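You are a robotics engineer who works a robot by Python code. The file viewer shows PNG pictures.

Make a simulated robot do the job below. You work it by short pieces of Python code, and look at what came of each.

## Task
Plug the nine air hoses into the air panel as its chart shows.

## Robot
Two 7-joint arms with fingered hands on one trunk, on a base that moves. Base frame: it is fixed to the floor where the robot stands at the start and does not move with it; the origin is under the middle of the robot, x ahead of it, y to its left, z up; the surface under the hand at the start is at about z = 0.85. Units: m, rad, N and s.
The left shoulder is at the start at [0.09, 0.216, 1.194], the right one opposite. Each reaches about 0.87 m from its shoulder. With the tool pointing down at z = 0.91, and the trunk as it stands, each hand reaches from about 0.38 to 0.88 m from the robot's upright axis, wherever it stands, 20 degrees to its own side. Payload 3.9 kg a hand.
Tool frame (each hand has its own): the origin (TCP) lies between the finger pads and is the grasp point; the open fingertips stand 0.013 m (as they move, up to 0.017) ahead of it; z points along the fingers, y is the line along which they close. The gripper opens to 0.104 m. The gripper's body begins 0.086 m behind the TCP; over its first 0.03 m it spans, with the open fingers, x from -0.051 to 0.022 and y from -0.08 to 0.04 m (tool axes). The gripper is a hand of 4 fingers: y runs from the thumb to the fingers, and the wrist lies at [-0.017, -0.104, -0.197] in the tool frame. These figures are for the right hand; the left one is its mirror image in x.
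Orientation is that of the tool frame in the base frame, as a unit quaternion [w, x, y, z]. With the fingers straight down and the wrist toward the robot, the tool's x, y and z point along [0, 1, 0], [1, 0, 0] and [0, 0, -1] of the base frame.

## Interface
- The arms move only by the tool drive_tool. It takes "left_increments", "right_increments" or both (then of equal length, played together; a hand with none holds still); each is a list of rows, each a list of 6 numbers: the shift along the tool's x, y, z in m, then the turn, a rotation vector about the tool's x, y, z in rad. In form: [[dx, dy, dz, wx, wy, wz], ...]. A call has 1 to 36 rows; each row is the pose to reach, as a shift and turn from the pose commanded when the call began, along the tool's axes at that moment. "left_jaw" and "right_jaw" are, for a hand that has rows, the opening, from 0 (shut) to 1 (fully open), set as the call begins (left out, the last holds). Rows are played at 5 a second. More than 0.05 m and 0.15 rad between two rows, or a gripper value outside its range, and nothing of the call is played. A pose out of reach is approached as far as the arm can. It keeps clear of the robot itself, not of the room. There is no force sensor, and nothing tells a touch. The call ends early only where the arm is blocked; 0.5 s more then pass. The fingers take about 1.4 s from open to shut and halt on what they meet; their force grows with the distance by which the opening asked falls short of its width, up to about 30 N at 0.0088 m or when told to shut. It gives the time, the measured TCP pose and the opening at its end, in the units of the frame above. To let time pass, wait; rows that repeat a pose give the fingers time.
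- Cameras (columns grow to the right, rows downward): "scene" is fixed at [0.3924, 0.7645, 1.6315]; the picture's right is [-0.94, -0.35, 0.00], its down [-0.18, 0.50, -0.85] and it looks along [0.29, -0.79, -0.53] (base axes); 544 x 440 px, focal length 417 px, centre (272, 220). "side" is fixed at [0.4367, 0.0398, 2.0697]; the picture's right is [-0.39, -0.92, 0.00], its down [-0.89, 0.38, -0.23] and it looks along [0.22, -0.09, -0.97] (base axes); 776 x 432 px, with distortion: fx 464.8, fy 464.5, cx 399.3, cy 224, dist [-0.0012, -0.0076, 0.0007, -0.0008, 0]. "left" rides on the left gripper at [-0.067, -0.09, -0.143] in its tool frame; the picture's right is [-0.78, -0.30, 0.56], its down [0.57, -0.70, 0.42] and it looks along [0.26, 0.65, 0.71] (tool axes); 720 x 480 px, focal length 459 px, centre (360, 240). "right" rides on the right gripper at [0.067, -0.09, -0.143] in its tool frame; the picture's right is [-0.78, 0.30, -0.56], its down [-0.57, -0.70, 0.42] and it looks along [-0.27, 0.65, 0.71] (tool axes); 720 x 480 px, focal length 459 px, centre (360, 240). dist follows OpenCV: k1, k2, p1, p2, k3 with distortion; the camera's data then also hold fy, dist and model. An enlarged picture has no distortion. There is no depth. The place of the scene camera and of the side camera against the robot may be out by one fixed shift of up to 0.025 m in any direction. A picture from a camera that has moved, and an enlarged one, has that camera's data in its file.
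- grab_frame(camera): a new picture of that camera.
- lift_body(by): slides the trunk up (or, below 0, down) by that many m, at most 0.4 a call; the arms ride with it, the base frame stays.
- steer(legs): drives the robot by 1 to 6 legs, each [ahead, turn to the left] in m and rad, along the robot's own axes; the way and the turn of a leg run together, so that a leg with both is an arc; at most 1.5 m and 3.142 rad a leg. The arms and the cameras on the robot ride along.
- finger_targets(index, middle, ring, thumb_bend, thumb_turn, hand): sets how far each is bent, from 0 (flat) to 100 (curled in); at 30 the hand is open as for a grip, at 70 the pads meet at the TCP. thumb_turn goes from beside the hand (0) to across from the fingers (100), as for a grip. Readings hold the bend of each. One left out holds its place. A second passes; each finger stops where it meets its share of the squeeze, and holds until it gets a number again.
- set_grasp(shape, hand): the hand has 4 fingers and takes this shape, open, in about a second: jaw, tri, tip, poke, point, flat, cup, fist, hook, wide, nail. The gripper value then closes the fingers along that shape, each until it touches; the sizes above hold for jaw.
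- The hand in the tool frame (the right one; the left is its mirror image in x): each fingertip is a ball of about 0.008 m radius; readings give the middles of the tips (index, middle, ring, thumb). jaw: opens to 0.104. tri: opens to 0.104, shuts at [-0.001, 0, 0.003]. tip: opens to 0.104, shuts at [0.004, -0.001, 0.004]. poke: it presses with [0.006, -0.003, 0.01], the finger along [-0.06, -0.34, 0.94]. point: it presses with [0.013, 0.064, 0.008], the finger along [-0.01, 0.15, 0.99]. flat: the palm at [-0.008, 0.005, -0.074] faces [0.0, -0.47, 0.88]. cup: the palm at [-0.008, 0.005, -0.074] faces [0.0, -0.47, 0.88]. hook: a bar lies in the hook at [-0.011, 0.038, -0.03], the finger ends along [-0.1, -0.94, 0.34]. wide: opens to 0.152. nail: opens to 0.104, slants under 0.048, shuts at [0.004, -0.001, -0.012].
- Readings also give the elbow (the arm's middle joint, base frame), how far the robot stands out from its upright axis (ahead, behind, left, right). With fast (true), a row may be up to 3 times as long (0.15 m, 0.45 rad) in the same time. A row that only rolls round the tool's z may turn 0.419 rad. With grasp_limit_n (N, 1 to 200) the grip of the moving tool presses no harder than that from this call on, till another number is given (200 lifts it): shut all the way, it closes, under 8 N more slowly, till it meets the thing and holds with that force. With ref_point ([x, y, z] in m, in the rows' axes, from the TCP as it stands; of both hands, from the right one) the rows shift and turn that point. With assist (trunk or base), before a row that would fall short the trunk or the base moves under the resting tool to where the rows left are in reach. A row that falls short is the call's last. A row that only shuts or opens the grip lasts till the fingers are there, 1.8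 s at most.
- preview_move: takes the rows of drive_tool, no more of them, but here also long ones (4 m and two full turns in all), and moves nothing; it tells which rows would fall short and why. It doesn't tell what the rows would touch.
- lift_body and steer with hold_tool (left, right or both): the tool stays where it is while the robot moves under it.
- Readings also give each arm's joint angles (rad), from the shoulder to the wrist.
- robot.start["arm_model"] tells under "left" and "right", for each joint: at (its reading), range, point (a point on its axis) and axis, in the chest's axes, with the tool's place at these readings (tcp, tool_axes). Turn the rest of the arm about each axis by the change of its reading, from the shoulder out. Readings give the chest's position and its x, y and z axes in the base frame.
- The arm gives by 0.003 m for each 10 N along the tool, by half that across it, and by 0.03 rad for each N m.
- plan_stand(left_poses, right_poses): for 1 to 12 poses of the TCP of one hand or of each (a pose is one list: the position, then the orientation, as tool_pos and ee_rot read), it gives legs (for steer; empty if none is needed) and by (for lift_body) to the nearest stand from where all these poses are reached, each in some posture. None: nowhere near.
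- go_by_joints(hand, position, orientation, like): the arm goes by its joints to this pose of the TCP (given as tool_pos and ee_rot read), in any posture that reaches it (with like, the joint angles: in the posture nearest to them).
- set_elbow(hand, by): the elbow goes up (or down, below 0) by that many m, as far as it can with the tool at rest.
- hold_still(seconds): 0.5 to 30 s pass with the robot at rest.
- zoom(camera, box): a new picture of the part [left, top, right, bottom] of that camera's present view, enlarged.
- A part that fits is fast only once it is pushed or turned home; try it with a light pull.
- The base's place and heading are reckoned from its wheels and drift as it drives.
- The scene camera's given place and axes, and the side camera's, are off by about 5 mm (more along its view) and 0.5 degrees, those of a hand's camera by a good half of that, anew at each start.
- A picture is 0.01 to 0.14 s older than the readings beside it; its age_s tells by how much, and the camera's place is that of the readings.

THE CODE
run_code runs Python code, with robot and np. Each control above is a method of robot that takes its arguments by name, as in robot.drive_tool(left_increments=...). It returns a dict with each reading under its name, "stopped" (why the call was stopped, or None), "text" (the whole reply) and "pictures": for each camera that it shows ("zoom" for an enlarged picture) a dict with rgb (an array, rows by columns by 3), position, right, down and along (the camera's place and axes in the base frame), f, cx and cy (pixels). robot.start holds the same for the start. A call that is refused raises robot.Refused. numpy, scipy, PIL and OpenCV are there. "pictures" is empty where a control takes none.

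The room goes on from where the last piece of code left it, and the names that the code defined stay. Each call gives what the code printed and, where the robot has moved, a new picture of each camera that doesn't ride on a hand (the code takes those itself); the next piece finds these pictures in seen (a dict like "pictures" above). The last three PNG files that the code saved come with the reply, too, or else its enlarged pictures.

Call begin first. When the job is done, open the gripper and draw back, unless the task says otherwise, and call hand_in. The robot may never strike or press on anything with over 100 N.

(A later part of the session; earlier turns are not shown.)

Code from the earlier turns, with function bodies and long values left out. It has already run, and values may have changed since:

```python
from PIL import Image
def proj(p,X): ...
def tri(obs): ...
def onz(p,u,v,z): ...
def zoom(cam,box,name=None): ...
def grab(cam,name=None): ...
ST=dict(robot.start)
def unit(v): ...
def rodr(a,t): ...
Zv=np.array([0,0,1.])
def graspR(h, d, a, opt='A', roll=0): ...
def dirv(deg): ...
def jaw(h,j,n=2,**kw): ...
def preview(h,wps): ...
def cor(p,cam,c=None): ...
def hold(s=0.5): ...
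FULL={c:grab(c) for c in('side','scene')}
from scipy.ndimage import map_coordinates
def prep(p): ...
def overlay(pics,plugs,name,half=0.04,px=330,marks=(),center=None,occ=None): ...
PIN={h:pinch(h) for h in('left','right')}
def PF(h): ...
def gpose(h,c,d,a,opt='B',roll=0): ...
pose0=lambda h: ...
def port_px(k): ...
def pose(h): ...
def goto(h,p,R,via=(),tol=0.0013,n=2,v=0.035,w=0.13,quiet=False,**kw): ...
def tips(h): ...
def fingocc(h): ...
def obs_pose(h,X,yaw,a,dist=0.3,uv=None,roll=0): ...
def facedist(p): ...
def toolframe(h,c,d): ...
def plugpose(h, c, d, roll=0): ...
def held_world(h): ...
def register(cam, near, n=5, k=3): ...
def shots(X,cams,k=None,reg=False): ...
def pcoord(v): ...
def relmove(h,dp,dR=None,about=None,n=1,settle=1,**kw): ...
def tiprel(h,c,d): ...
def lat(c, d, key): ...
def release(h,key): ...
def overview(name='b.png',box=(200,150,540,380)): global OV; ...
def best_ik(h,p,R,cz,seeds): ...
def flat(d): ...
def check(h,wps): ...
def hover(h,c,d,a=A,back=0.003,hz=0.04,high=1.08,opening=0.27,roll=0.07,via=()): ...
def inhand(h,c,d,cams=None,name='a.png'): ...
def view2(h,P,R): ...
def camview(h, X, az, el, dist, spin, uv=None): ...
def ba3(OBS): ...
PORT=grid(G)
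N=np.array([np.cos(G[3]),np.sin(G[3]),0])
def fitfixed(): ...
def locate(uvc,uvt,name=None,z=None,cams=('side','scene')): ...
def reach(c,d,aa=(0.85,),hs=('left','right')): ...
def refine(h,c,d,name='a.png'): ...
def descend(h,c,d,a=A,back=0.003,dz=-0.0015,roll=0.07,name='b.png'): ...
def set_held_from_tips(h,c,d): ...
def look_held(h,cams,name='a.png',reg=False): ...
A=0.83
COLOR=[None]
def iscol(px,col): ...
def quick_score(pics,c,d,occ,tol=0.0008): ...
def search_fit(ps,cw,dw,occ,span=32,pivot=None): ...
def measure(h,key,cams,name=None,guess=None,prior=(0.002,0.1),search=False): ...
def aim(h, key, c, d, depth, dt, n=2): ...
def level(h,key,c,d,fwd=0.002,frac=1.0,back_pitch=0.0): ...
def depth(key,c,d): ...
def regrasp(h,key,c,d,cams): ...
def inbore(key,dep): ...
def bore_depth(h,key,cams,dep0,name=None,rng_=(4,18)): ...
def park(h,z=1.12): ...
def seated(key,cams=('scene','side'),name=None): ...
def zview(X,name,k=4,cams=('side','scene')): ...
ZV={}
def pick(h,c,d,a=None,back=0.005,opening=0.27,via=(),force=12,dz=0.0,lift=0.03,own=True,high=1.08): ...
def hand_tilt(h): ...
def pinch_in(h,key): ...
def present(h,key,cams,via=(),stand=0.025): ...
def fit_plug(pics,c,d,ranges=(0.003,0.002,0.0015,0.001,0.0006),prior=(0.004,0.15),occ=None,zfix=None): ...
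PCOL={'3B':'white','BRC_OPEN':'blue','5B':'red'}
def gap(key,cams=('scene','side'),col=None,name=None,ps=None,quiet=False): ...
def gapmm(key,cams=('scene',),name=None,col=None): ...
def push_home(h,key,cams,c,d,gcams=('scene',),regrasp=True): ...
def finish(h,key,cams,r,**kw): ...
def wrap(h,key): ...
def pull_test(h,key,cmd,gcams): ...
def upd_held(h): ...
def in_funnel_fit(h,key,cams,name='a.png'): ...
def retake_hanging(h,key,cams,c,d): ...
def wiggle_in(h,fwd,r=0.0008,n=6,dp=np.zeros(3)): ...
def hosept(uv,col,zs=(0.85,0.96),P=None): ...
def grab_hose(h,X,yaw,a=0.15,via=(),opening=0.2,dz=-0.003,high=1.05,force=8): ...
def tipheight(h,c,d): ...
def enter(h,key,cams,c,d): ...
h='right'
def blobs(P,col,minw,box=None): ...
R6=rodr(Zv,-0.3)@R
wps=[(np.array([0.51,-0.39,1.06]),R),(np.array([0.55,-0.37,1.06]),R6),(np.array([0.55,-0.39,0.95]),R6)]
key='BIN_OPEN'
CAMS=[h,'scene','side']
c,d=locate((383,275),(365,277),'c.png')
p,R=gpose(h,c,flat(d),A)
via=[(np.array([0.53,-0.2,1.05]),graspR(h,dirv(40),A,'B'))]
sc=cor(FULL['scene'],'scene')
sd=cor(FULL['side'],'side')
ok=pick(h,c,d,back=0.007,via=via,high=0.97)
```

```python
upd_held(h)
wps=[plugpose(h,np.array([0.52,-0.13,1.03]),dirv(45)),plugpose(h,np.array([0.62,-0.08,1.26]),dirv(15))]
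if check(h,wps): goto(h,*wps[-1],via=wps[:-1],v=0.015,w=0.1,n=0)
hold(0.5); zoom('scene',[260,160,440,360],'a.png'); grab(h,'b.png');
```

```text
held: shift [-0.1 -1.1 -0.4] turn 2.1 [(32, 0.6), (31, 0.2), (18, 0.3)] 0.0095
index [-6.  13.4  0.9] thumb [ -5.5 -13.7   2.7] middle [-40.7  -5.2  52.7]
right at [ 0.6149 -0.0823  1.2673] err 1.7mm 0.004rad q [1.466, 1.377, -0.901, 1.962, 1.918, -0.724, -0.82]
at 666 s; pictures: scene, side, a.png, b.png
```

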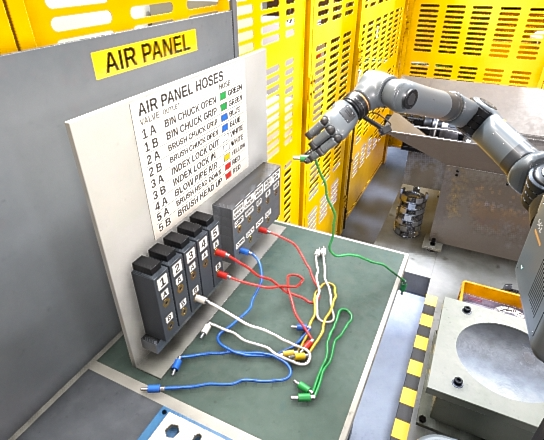

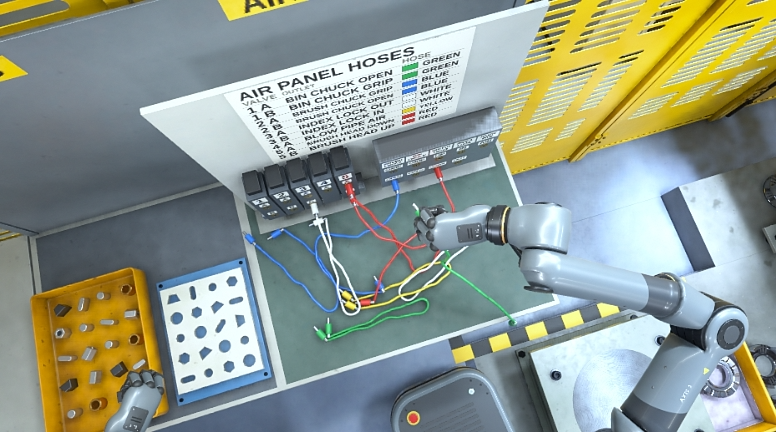

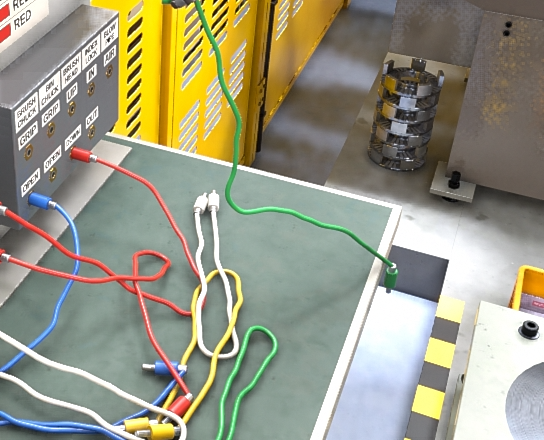

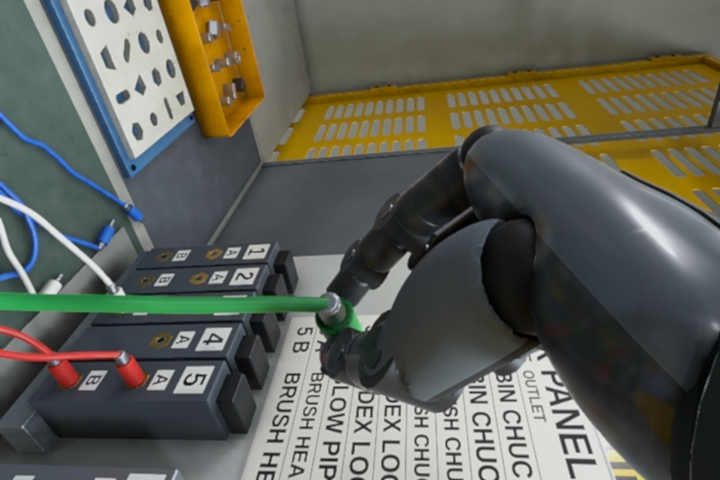

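```python
wps=[plugpose(h,np.array([0.58,-0.14,1.36]),dirv(10)),plugpose(h,np.array([0.58,-0.12,1.44]),dirv(10))]
if check(h,wps): goto(h,*wps[-1],via=wps[:-1],v=0.012,w=0.1,n=0)
hold(1.5); zoom('scene',[260,160,440,360],'a.png'); print(ST['right_gripper_width'],ST['right_fingertips'])
```

```text
right at [ 0.5743 -0.1217  1.4464] err 1.6mm 0.007rad q [1.782, 1.328, -0.773, 1.676, 1.991, -1.122, -0.716]
0.0082 [[0.0083, 0.0109, 0.0034], [-0.0101, -0.0017, -0.057], [-0.0309, -0.0049, -0.0636], [-0.0016, -0.0142, 0.0039]]
at 675 s; pictures: scene, side, a.png
```

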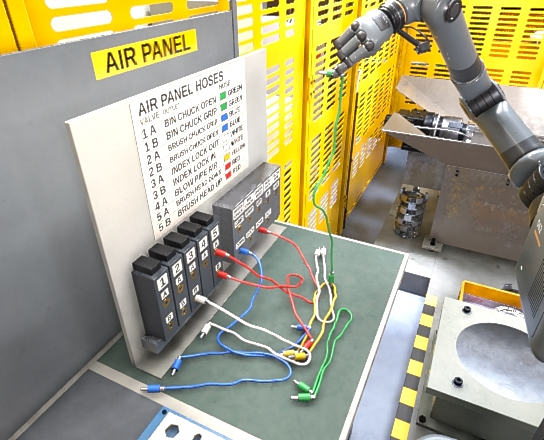

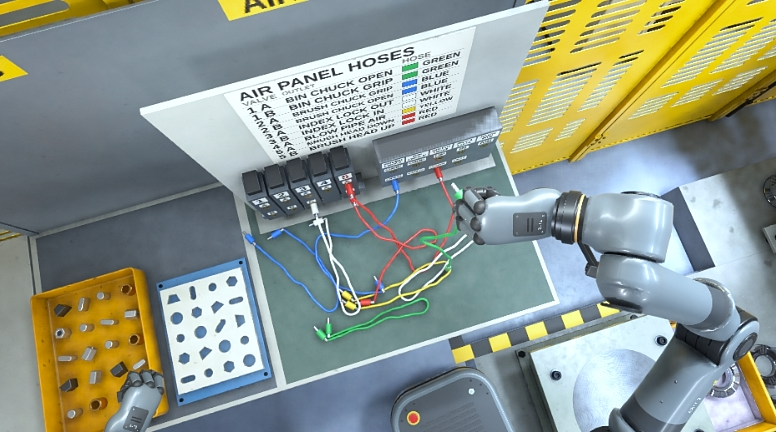

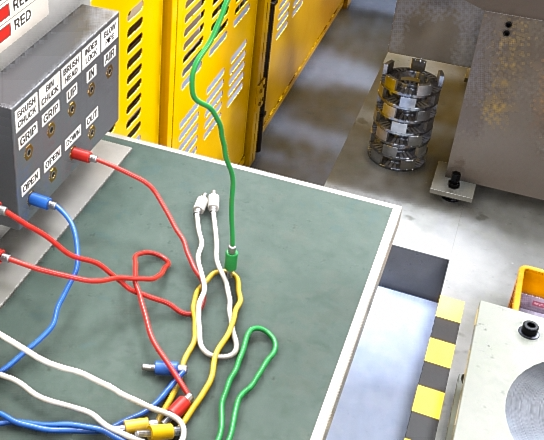

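```python
wps=[plugpose(h,np.array([0.52,-0.23,1.44]),dirv(5))]
if check(h,wps): goto(h,*wps[-1],v=0.01,w=0.1,n=0)
hold(1.5)
wps=[plugpose(h,np.array(x),dirv(5)) for x in([0.52,-0.225,1.38],[0.55,-0.16,1.28],[0.59,-0.07,1.16],[0.63,-0.04,1.06])]
if check(h,wps): goto(h,*wps[-1],via=wps[:-1],v=0.012,w=0.1,n=0)
zoom('scene',[230,190,440,400],'b.png'); overview('a.png',(330,170,600,380))
```

```text
right at [ 0.5151 -0.2293  1.4475] err 1.0mm 0.004rad q [1.686, 1.662, -0.665, 1.775, 2.194, -1.197, -0.799]
right at [ 0.6244 -0.0395  1.0675] err 0.6mm 0.004rad q [1.089, 1.194, -1.131, 2.121, 0.735, -0.476, -0.04]
at 690 s; pictures: scene, side, b.png, a.png
```

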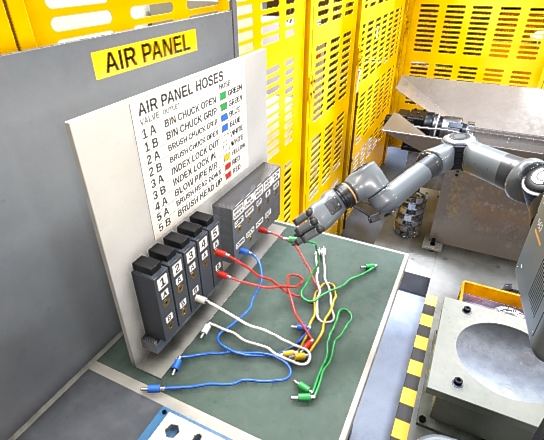

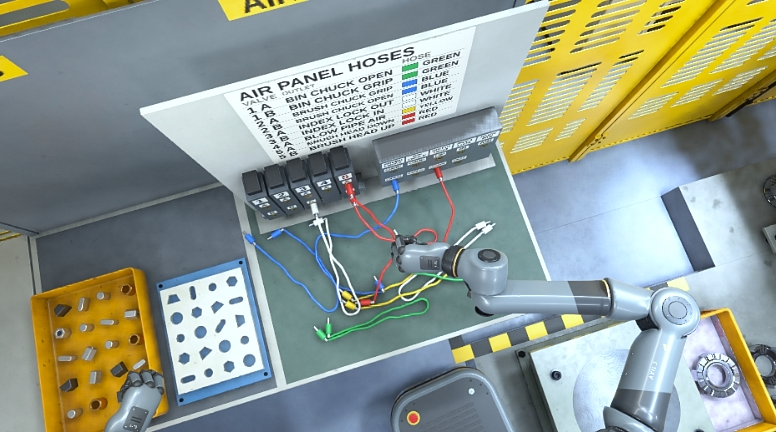

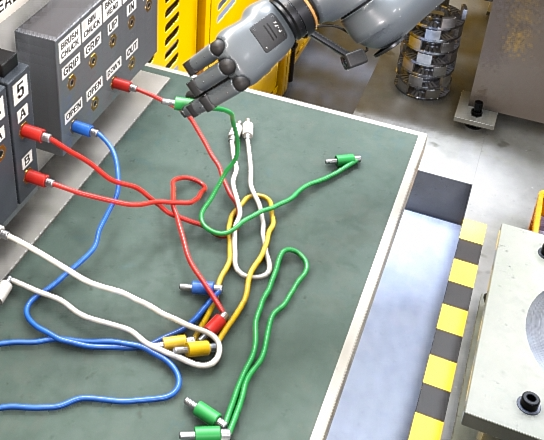

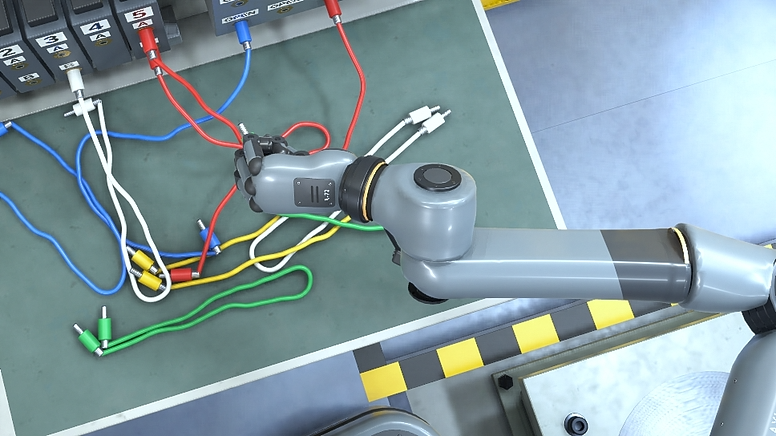

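```python
r=present(h,key,CAMS,via=[plugpose(h,np.array([0.68,-0.12,0.99]),dirv(0))])
if r: r=enter(h,key,CAMS,*r)
if r: ok=finish(h,key,CAMS,r)
```

```text
BIN_OPEN tip [-24.5   3.7   2.2] ang [4.2 2.2] dev [-1.1  1.  -0.1] [(33, 0.3), (30, 0.1), (12, 0.1)] w 0.0083 S
index [-4.6 13.1  1.8] thumb [ -3.9 -13.4   3.3] middle [-37.7  -3.5  54.5]
BIN_OPEN tip [-8.9 -0.7  0.2] ang [-2.   1.2] dev [ 0.2  0.8 -0.8] [(30, 0.3), (31, 0.1), (9, 0.1)] w 0.0084 
BIN_OPEN tip [-3.6  1.3 -0.5] ang [-1.4  1.5] dev [0.9 0.7 0.9] [(26, 0.2), (28, 0.1), (8, 0.1)] w 0.0084 
BIN_OPEN tip [ 5.3  0.  -0.5] ang [-0.6 -0.7] dev [-0.5 -0.5 -0.4] [(28, 0.2), (24, 0.1), (6, 0.1)] w 0.0077 S
  gap 9.0 tips 2.7 -0.0007
let go: gap 9.2 (fit 9.2)
index [-6.4 19.9 -1.5] thumb [ -6.6 -19.   -3.2] middle [-35.6  -8.7  40.2]
cmd 17 pinch 11.1 gap 4.4 ch -0.0030 | cmd 19 pinch 11.6 gap 3.8 ch -0.0031 | cmd 21 pinch 14.1 gap 0.0 ch -0.0025 | cmd 23 pinch 15.6 gap 0.0 ch -0.0029
under pull: gap 0.2 pinch -19.9 -0.0005 0.0093
home True
BIN_OPEN final gap [0.0, -0.6]
at 715 s; pictures: scene, side, b.png, a.png, c.png
```

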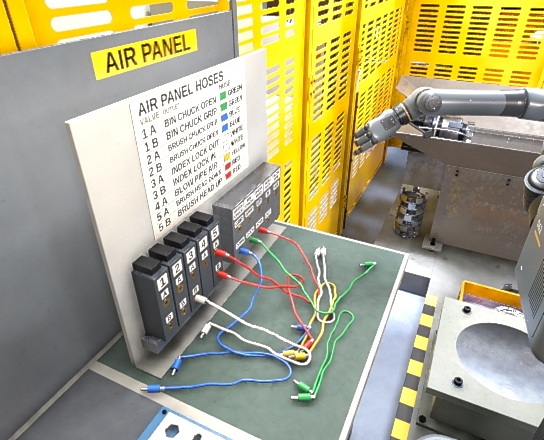

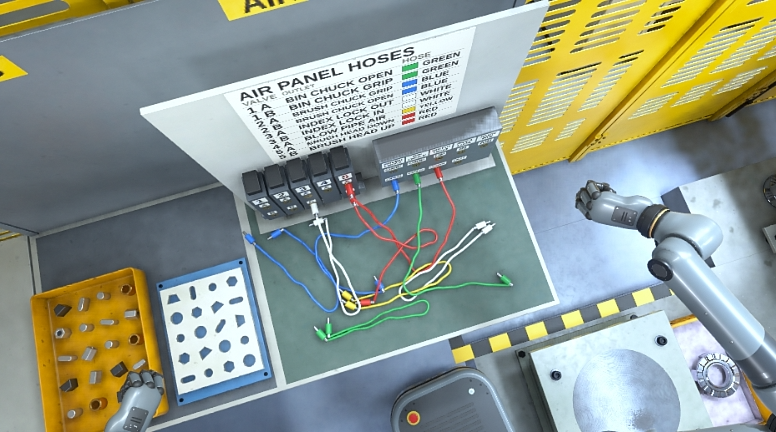

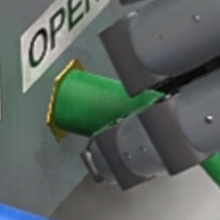

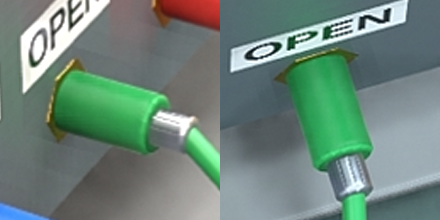

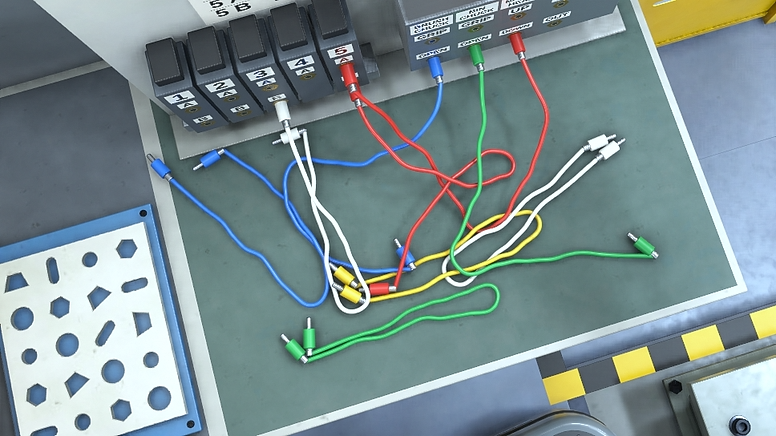

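```python
def rear_depth(key,cams=('scene','side'),name=None):
    col=PCOL[key]; ps=shots(PORT[key]-N*0.015,cams,reg=True); out=[]
    for p in ps:
        img=prep(p); v=p['position']-PORT[key]; e1=unit(v-N*(v@N)); e2=np.cross(N,e1); ss=np.arange(0.012,0.04,0.0001); gs=[]
        for an in np.radians([-125,-115,-105,-80,80,105,115,125]):
            X=PORT[key]-N*ss[:,None]+0.0070*(np.cos(an)*e1+np.sin(an)*e2); uv=proj(p,X)-0.5
            px=np.stack([map_coordinates(img[...,ch],[uv[:,1],uv[:,0]],order=1,mode='nearest') for ch in range(3)],-1); m=iscol(px,col)
            if m[:20].all() and not m.all(): gs.append(ss[np.argmin(m)]*1000)
        out.append(round(float(np.mean(gs)),1) if len(gs)>=6 else None)
    return out
res_={}
for k in PCOL:
    COLOR[0]=PCOL[k]; ps=shots(PORT[k]-N*0.015,['scene','side']); f=[]
    for dep in(0.014,0.0165):
        c,d,q=fit_plug(ps,*inbore(k,dep),ranges=(0.002,0.0015,0.001,0.0006),prior=(0.002,0.08)); f.append((round(depth(k,c,d)*1000,1),sum(a for a,b in q)))
    print(k,rear_depth(k),f)
Image.new('RGB',(8,8)).save('a.png')
```

```text
3B [27.3, 37.0] [(np.float64(14.1), 92), (np.float64(16.3), 71)]
BRC_OPEN [26.2, 26.8] [(np.float64(14.1), 89), (np.float64(16.8), 57)]
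5B [27.1, 27.9] [(np.float64(14.7), 66), (np.float64(15.7), 76)]
DOWN [26.1, 26.3] [(np.float64(15.4), 65), (np.float64(15.4), 59)]
5A [27.5, None] [(np.float64(13.9), 80), (np.float64(15.9), 75)]
BIN_OPEN [25.7, 26.0] [(np.float64(14.4), 91), (np.float64(15.9), 74)]
at 715 s; pictures: a.png
```

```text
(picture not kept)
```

```python
zview(np.array([0.6,-0.23,0.86]),'a.png',6)
COLOR[0]='white'; Wa=locate((598,143),(614,137)); Wb=locate((609,150),(624,140))
```

```text
plug [ 0.6199 -0.2724  0.858 ] yaw -93 pitch 2 [(49, 0.1), (37, 0.1)]
plug [ 0.6034 -0.2828  0.8576] yaw -78 pitch 3 [(44, 0.2), (42, 0.2)]
at 715 s; pictures: a.png
```

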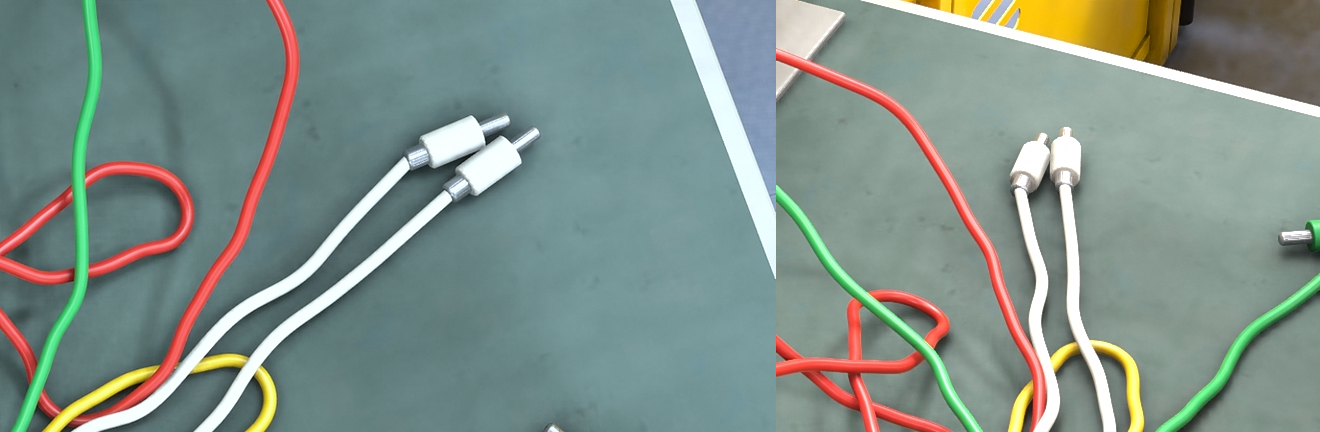

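```python
def nudge(h,start,deltas,yaw,a=0.2,fi=0,opening=0.35,via=(),z=0.8615,high=1.02):
    jaw(h,opening,3); R=graspR(h,dirv(yaw),a,'B'); t=np.array(ST[h+'_fingertips'][fi]); p=np.r_[start[:2],z]-R@t
    wps=list(via)+[(np.r_[p[:2],high],R),(p+Zv*0.025,R)]; sw=[]; q=p.copy()
    for dl in deltas: q=q+np.array(dl); sw.append((q.copy(),R))
    if not check(h,wps+[(p,R)]+sw): return False
    goto(h,*wps[-1],via=wps[:-1],quiet=True); goto(h,p,R,v=0.006,quiet=True,n=0); print(tips(h)[[0,3]])
    tp=tips(h); overlay(shots(tp[fi],[h,'scene']),[],'b.png',center=tp[fi],px=260,marks=[tp[0],tp[3]],half=0.045)
    goto(h,*sw[-1],via=sw[:-1],v=0.008,quiet=True,n=0); relmove(h,Zv*0.06,n=4); return True
h='right'
if nudge(h,[0.608,-0.253],[[-0.055,-0.012,0]],-85,via=[(np.array([0.58,-0.33,1.1]),graspR(h,dirv(-55),0.5,'B'))]):
    park(h); overview('a.png')
```

```text
right at [ 0.5868 -0.2654  0.8926] err 3.6mm 0.006rad q [0.902, 1.361, -1.237, 2.079, 0.637, -1.033, 1.098]
[[ 0.6076 -0.2533  0.8617]
 [ 0.5566 -0.2658  0.864 ]]
at 729 s; pictures: scene, side, b.png, a.png
```

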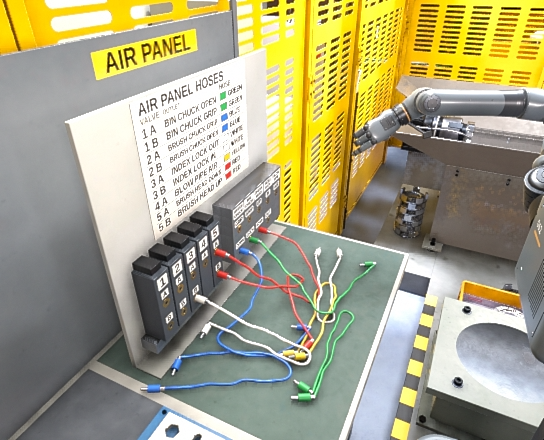

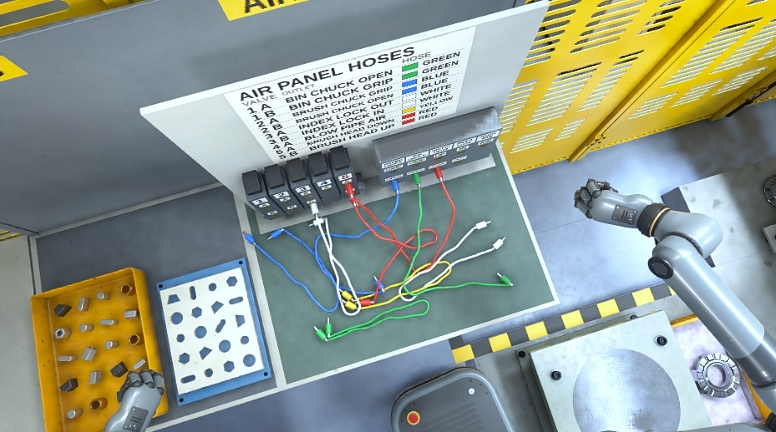

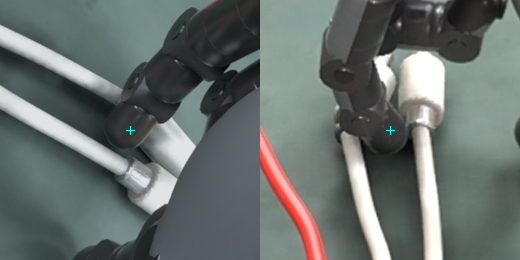

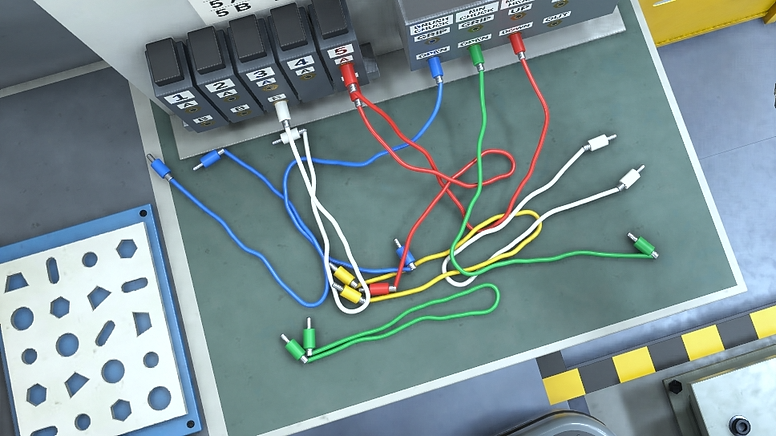

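```python
COLOR[0]='white'; h='right'; key='OUT'; CAMS=[h,'scene','side']
c,d=locate((599,143),(616,137),'c.png'); c[2]=min(c[2],0.859)
ok=pick(h,c,d,back=0.007,via=[(np.array([0.6,-0.33,1.08]),graspR(h,dirv(-60),A,'B'))],high=0.98); print(ok,ST[h+'_joint angles'])
```

```text
plug [ 0.6199 -0.2727  0.858 ] yaw -93 pitch 2 [(48, 0.0), (50, 0.0)]
own cam: shift [-0.7 -0.8  0.7] dyaw 0.4 [(47, 0.0)]
index [-8.5 20.   5.5] thumb [ -8.  -17.7   3.9] middle [-34.5  -8.8  47.4]
index [-7.5 10.3  0.1] thumb [ -4.7 -15.3   2.4] middle [-40.7 -10.3  50.6]
held: shift [-0.7  0.7  0.4] turn 2.0 [(24, 0.4), (9, 0.0), (2, 0.1)] 0.0092
index [-7.3 13.3 -0.1] thumb [ -4.9 -13.    1.9] middle [-38.   -6.7  52.4]
True [0.929, 0.833, -1.335, 1.693, 0.106, -1.78, 1.152]
at 743 s; pictures: scene, side, c.png, a.png, b.png
```

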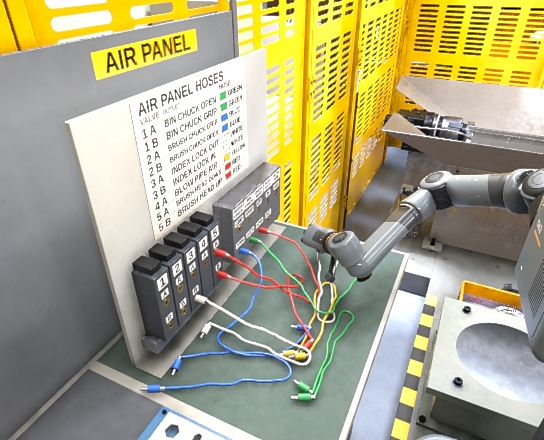

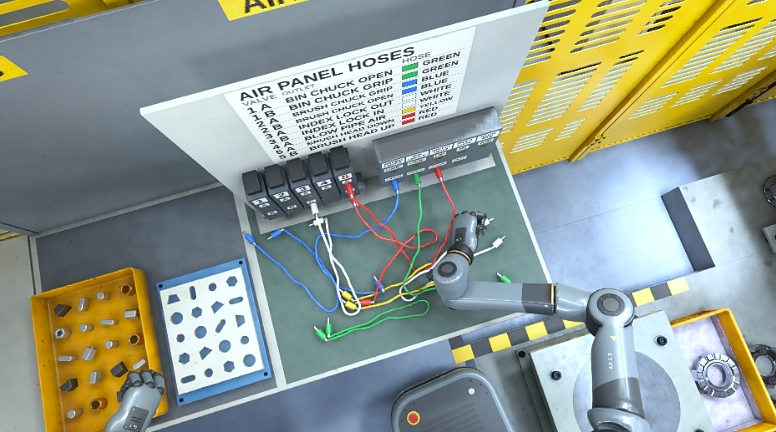

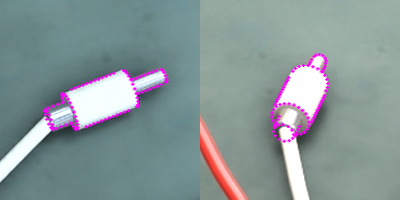

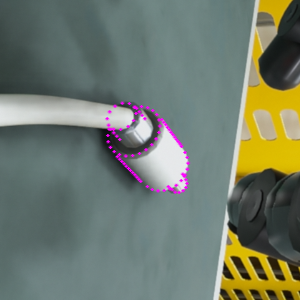

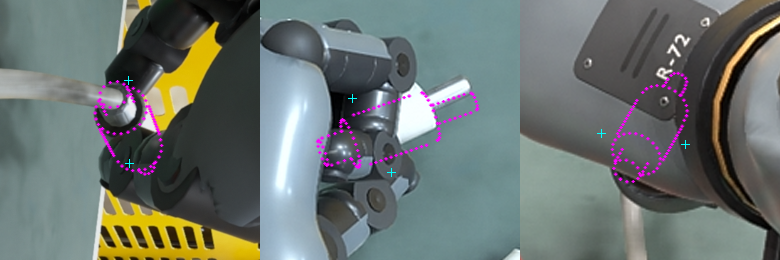

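```python
r=present(h,key,CAMS,via=[plugpose(h,np.array([0.63,-0.28,0.96]),dirv(-70)),plugpose(h,np.array([0.67,-0.27,0.97]),dirv(-25))])
```

```text
OUT tip [-23.3   3.7  -3.4] ang [ 7.1 -2.1] dev [ 1.4  2.1 -0.3] [(28, 1.0), (25, 0.2), (21, 0.1)] w 0.0099 S
index [-7.5 11.7  0.3] thumb [ -9.4 -14.6   2.5] middle [-42.7  -2.4  51.8]
at 747 s; pictures: scene, side, a.png
```

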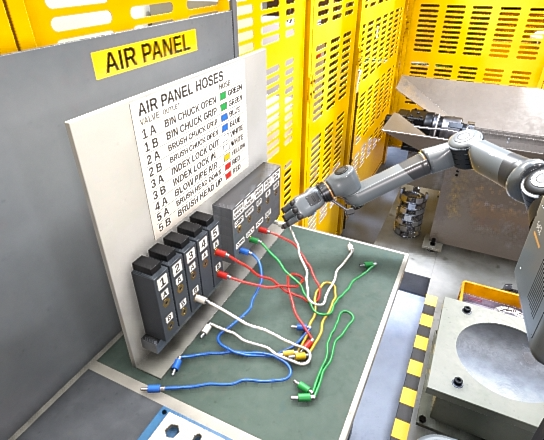

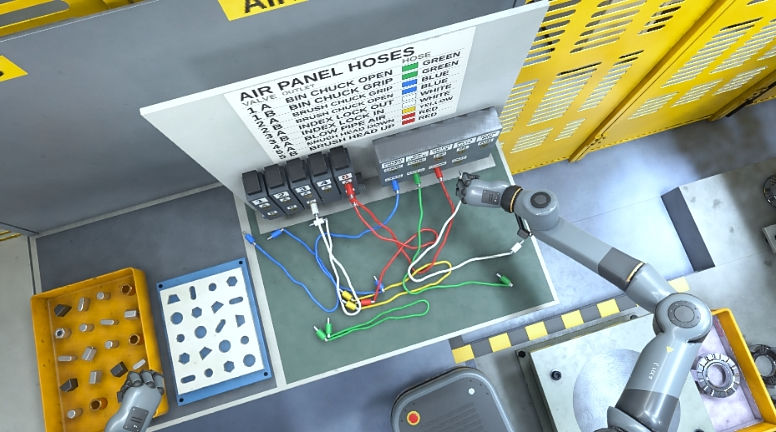

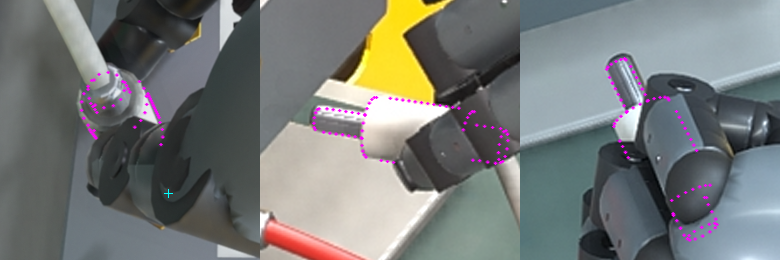

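```python
r=enter(h,key,CAMS,*r)
if r: ok=finish(h,key,CAMS,r)
```

```text
OUT tip [-9.4 -0.4 -0.3] ang [-1.2  0.6] dev [-1.7  0.5 -0.2] [(30, 0.3), (23, 0.1), (22, 0.0)] w 0.0099 
OUT tip [-2.7 -0.1 -0.4] ang [-1.6  0.7] dev [ 1.4 -0.  -0.7] [(31, 0.8), (27, 0.1), (21, 0.1)] w 0.0099 
OUT tip [ 6.4  0.9 -0. ] ang [-0.1 -1. ] dev [-0.5  0.3  0.3] [(27, 0.5), (21, 0.1), (12, 0.1)] w 0.0084 
  gap 1.6 tips 2.8 0.0007
let go: gap 1.8 (fit 8.1)
index [-5.  19.2 -1. ] thumb [ -6.7 -19.   -2.7] middle [-34.8  -7.8  40.6]
cmd 17 pinch 10.4 gap nan ch -0.0021 | cmd 19 pinch 14.2 gap 1.8 ch -0.0018 | cmd 21 pinch 15.4 gap nan ch -0.0020 | cmd 23 pinch 15.8 gap nan ch -0.0027 | cmd 25 pinch 15.9 gap nan ch -0.0031 | cmd 27 pinch 16.1 gap nan ch -0.0031
NOT HOME
home False
at 762 s; pictures: scene, side, a.png, b.png
```

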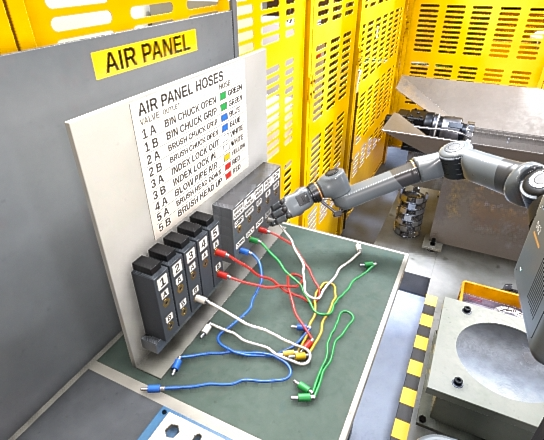

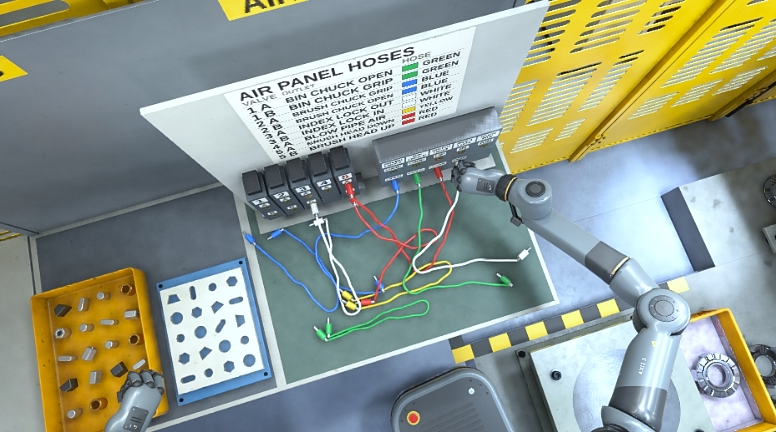

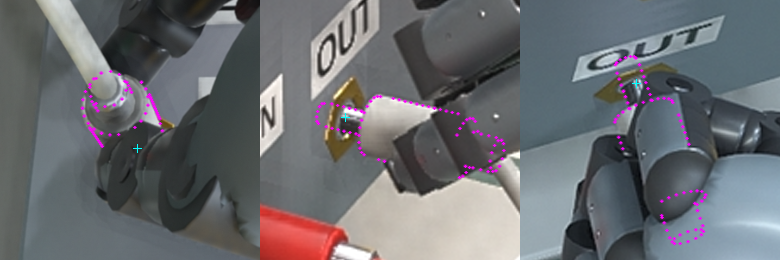

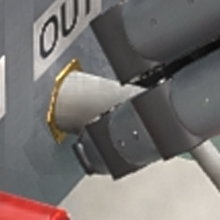

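```python
def gap(key,cams=('scene','side'),col=None,name=None,ps=None,quiet=False):
    col=col or COLOR[0]; ps=ps or shots(PORT[key]-N*0.012,cams,reg=True); out=[]
    for p in ps:
        img=prep(p); v=p['position']-PORT[key]; e1=unit(v-N*(v@N)); e2=np.cross(N,e1); ss=np.arange(-0.003,0.018,0.0002); gs=[]
        for an in np.radians([-60,-45,-30,-15,0,15,30,45,60]):
            X=PORT[key]-N*ss[:,None]+0.0077*(np.cos(an)*e1+np.sin(an)*e2); uv=proj(p,X)-0.5
            px=np.stack([map_coordinates(img[...,ch],[uv[:,1],uv[:,0]],order=1,mode='nearest') for ch in range(3)],-1); r,g,b=px.T
            m=iscol(px,col)
            if col=='yellow': m&=g>0.85*np.percentile(g,85)
            if col=='red': m&=r>1.8*g
            if col=='white': m=(px.min(1)>110)&(r-b<45)&((r>b-3) if p['cam']=='scene' else (px.min(1)>150))
            run=np.convolve(m,np.ones(20),'valid')>=20
            if run.any():
                j=len(run)-1-run[::-1].argmax()
                while j>0 and m[j-1]: j-=1
                gs.append(ss[j]*1000)
        out.append(np.round(sorted(gs),1))
    if name: overlay(ps,[],name,px=220,center=PORT[key]-N*0.012,half=0.028)
    if not quiet: print(key,'gap',[(p['cam'],[float(x) for x in o]) for p,o in zip(ps,out)])
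    return out
def gapmm(key,cams=('scene',),name=None,col=None):
    a=np.concatenate(gap(key,cams,col=col,name=name,quiet=True))
    return float(np.percentile(a,40)) if len(a) else np.nan
gap(key,('scene',))
if pull_test(h,key,0.0143,('scene',)): wrap(h,key)
```

```text
OUT gap [('scene', [0.0, 0.0, 0.2, 0.4, 0.6, 0.6, 1.0])]
under pull: gap 0.6 pinch -19.4 0.0013 0.0107
OUT final gap [0.2, 0.4]
at 771 s; pictures: scene, side, b.png, a.png, c.png
```

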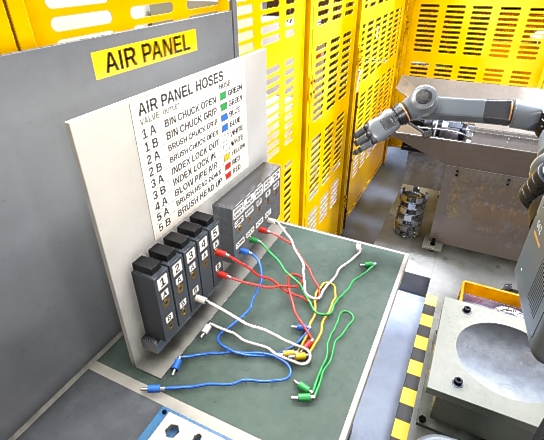

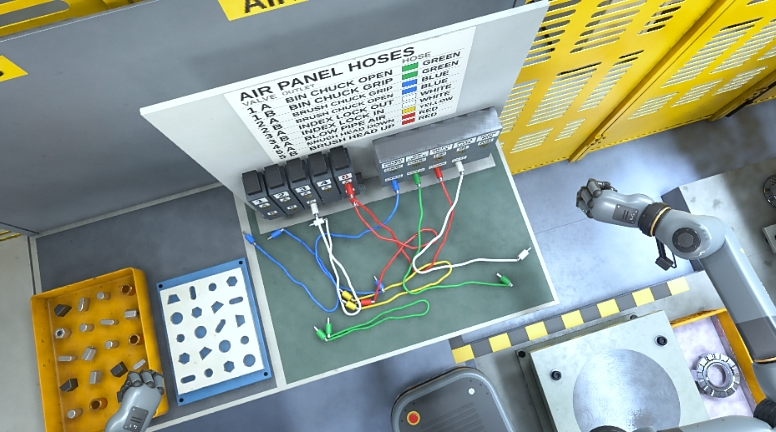

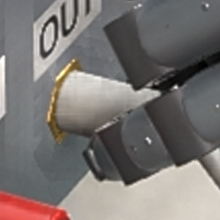

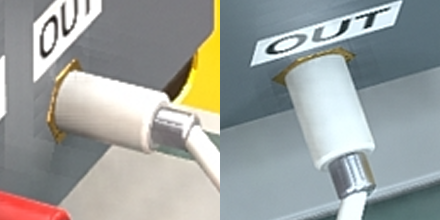

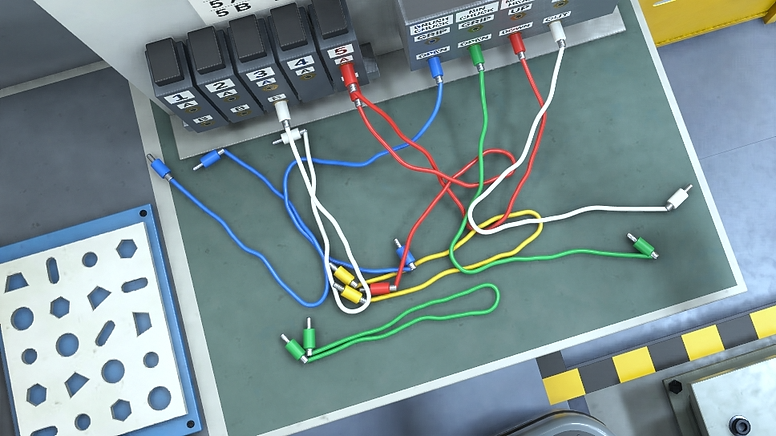

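```python
zview(np.array([0.62,0.12,0.86]),'a.png',6)
```

```text
at 771 s; pictures: a.png
```

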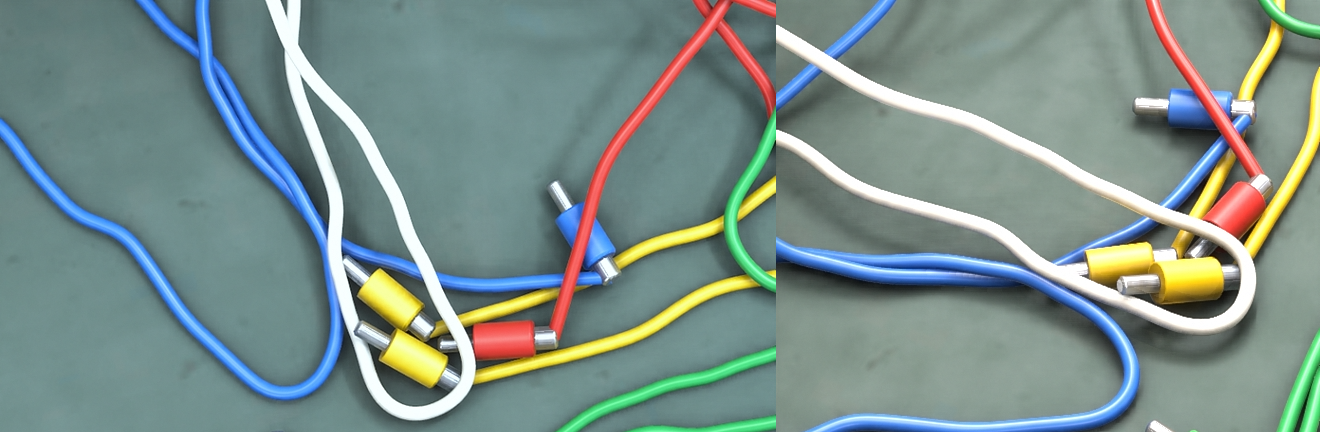

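```python
def hosept(uv,col,zs=(0.845,0.96),P=None):
    P=P or ZV['side']; X=onz(P,*uv,0.88); sc=shots(X,['scene'],k=4)[0]; img=prep(sc); zz=np.arange(*zs,0.0005)
    Xs=np.array([onz(P,*uv,z) for z in zz]); q=proj(sc,Xs)-0.5
    px=np.stack([map_coordinates(img[...,ch],[q[:,1],q[:,0]],order=1,mode='nearest') for ch in range(3)],-1); m=iscol(px,col)
    if col=='white': m=px.min(1)>165
    runs=[]; i=0
    while i<len(m):
        if m[i]:
            j=i
            while j<len(m) and m[j]: j+=1
            runs.append((np.round(Xs[(i+j-1)//2],4),round((j-i)*0.5,1))); i=j
        else: i+=1
    return runs
for uv in[(293,70),(303,110),(316,145),(331,180),(336,215),(330,95),(362,130),(392,182)]: print(uv,hosept(uv,'white'))
for uv in[(260,140),(290,175)]: print(uv,hosept(uv,'blue',(0.845,0.88)))
Image.new('RGB',(8,8)).save('a.png')
```

```text
(293, 70) [(array([0.6972, 0.1341, 0.8655]), 8.0), (array([0.6861, 0.13  , 0.918 ]), 9.0)]
(303, 110) [(array([0.6786, 0.1364, 0.8665]), 8.0), (array([0.6683, 0.1323, 0.919 ]), 9.0)]
(316, 145) [(array([0.6618, 0.1368, 0.867 ]), 8.0), (array([0.6522, 0.1326, 0.9195]), 9.0)]
(331, 180) [(array([0.6486, 0.1381, 0.845 ]), 0.5), (array([0.645 , 0.1364, 0.8665]), 8.0), (array([0.6366, 0.1324, 0.916 ]), 9.0)]
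(336, 215) [(array([0.6323, 0.1412, 0.851 ]), 2.0), (array([0.6298, 0.14  , 0.8665]), 9.0), (array([0.622 , 0.1358, 0.9165]), 8.5)]
(330, 95) [(array([0.6831, 0.1241, 0.8515]), 8.5), (array([0.6724, 0.1204, 0.9055]), 9.5)]
(362, 130) [(array([0.6638, 0.1171, 0.846 ]), 2.5), (array([0.6545, 0.1138, 0.8975]), 9.5)]
(392, 182) [(array([0.6303, 0.1109, 0.887 ]), 9.0)]
(260, 140) [(array([0.6772, 0.1605, 0.848 ]), 7.0), (array([0.6754, 0.1595, 0.8575]), 9.0)]
(290, 175) [(array([0.6566, 0.1534, 0.8525]), 16.0), (array([0.6549, 0.1525, 0.862 ]), 1.5)]
at 771 s; pictures: a.png
```

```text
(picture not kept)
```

```python
h='left'; X=np.array([0.687,0.135,0.8645]); p,R=gpose(h,X,dirv(0),0.5)
wps=[(np.array([0.6,0.3,1.1]),graspR(h,dirv(10),0.6,'B')),(p+np.array([-0.01,0.03,0.13]),R),(p+np.array([0,0.03,0.025]),R),(p+np.array([0,0,0.022]),R)]
if check(h,wps+[(p,R)]):
    jaw(h,0.12,2,grasp_limit_n=10); goto(h,*wps[1],via=wps[:1],quiet=True,n=1); goto(h,*wps[3],via=wps[2:3],v=0.012,quiet=True)
    tp=tips(h); overlay(shots(X,[h,'scene']),[],'a.png',center=X+Zv*0.01,px=320,marks=[tp[0],tp[3],X],half=0.05)
```

```text
at 782 s; pictures: scene, side, a.png
```

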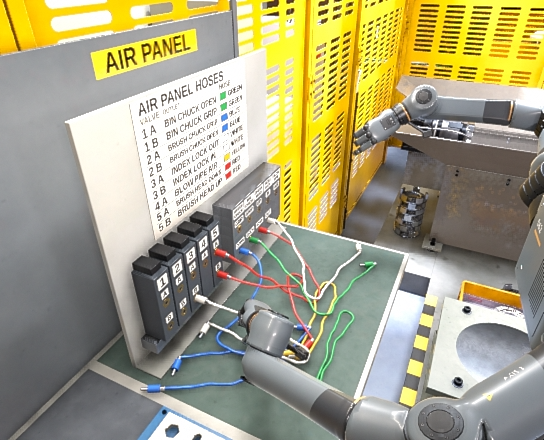

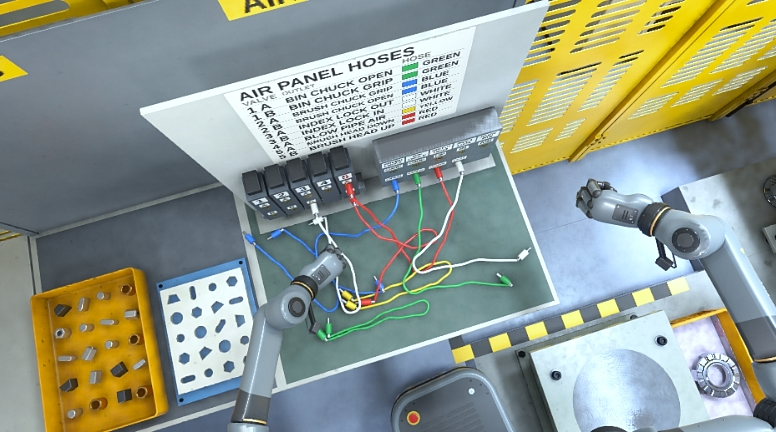

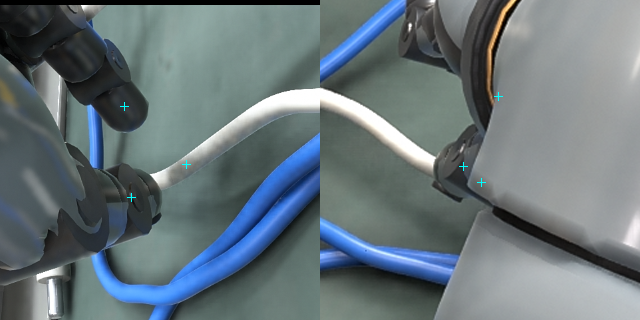

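```python
goto(h,p,R,v=0.006,quiet=True,n=1); jaw(h,0.0,4,grasp_limit_n=10); print(ST['left_fingertips'])
R7=graspR(h,dirv(-60),0.7,'B')@PF(h).T
wps=[(p+np.array([-0.02,0.02,0.025]),R),(p+np.array([-0.06,0.04,0.09]),R),(np.array([0.61,0.15,1.06]),R),(np.array([0.61,0.09,1.11]),R7)]
if check(h,wps): goto(h,*wps[-1],via=wps[:-1],v=0.012,w=0.08,n=0)
hold(3); zoom('scene',[180,200,400,400],'a.png'); overview('b.png',(250,180,470,340))
```

```text
[[-0.0069, 0.0055, 0.0049], [0.011, -0.0047, -0.047], [0.0296, -0.0072, -0.0556], [-0.0002, -0.0125, 0.0047]]
left at [0.6104 0.0904 1.11  ] err 0.6mm 0.009rad q [1.248, 0.937, -1.033, 1.07, -0.618, 1.52, 0.899]
at 796 s; pictures: scene, side, a.png, b.png
```

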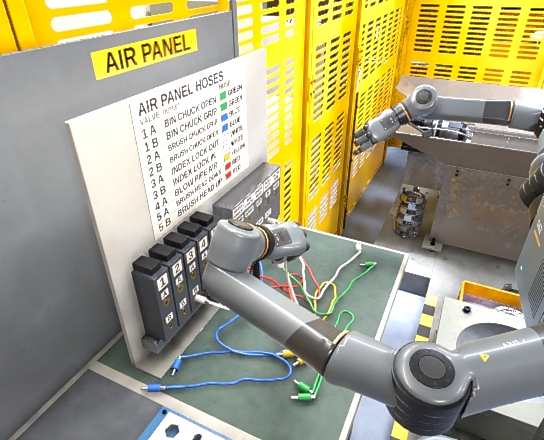

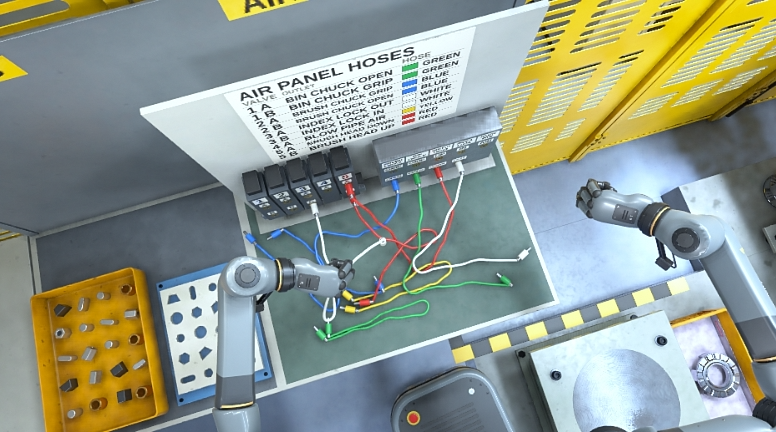

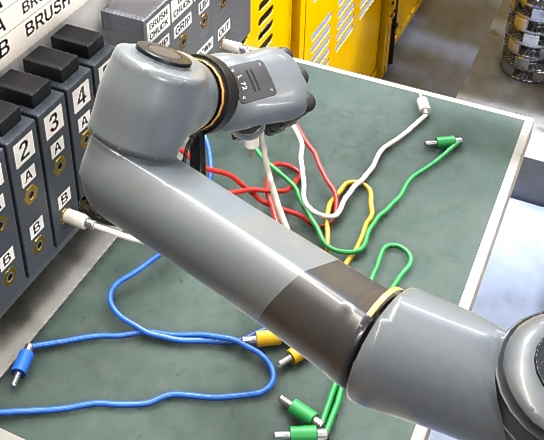

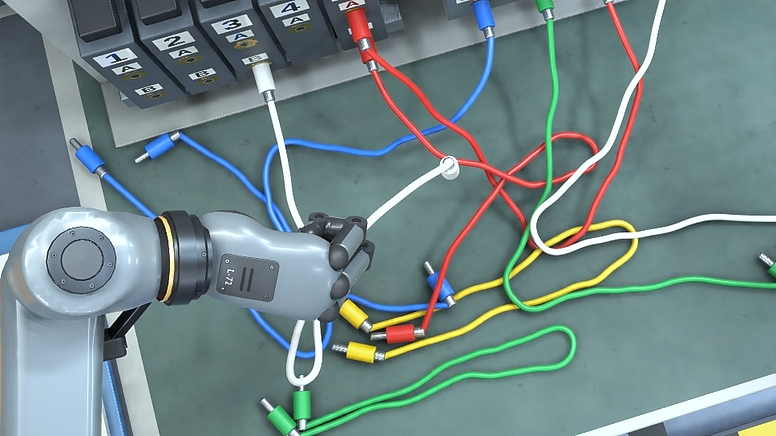

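```python
def gposeU(h,c,d,u,a=None):
    a=A if a is None else a; d=unit(d); up=unit(u-d*(u@d)); z=d*np.sin(a)-up*np.cos(a); x=d*np.cos(a)+up*np.sin(a)
    if h=='right': x=-x
    R=np.column_stack([x,np.cross(z,x),z])@PF(h).T; return np.array(c)-R@PIN[h][0],R
zs=cor(zoom('scene',[180,200,400,400]),'scene'); Xp,e=tri([(zs,251,147),(OV,451,169)]); print(Xp,e)
h='right'; U=dirv(-100); cg=Xp+Zv*0.012
p,R=gposeU(h,cg+U*0.06,-Zv,U); via=[(np.array([0.6,-0.28,1.12]),graspR(h,dirv(-45),0.3,'B')),(p+U*0.1,R)]
print(preview(h,via+[(p,R),gposeU(h,cg,-Zv,U)])[:300])
jaw(h,0.32,1,grasp_limit_n=12)
if check(h,via+[(p,R)]): goto(h,p,R,via=via)
COLOR[0]='white'; ps=shots(cg,['right','left','side','scene']); overlay(ps,[(cg,-Zv)],'a.png',px=260,half=0.05)
```

```text
[ 0.6539 -0.0051  0.9969] [0.5, 0.5]
right hand would fall short: row 3, 4 (row 3: joint 1, 2 at its end (1 is at the shoulder); short by 0.051 m and 0.0 rad; another posture of the arm reaches the last pose; with assist the robot looks for a place from which the rows are in reach)
right fingertips at the last pose, as now bent (base f
PREVIEW right hand would fall short: row 3 (row 3: joint 1, 2 at its end (1 is at the shoulder); short by 0.051 m and 0.0 rad; another posture of the arm reaches the last pose; with assist the robot looks for a place from which the rows are in reach)
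right fingertips at the last pose, as now bent (base frame): [[0.669, -0.071, 1.008], [0.628, -0.106, 1.036
at 797 s; pictures: scene, side, a.png
```

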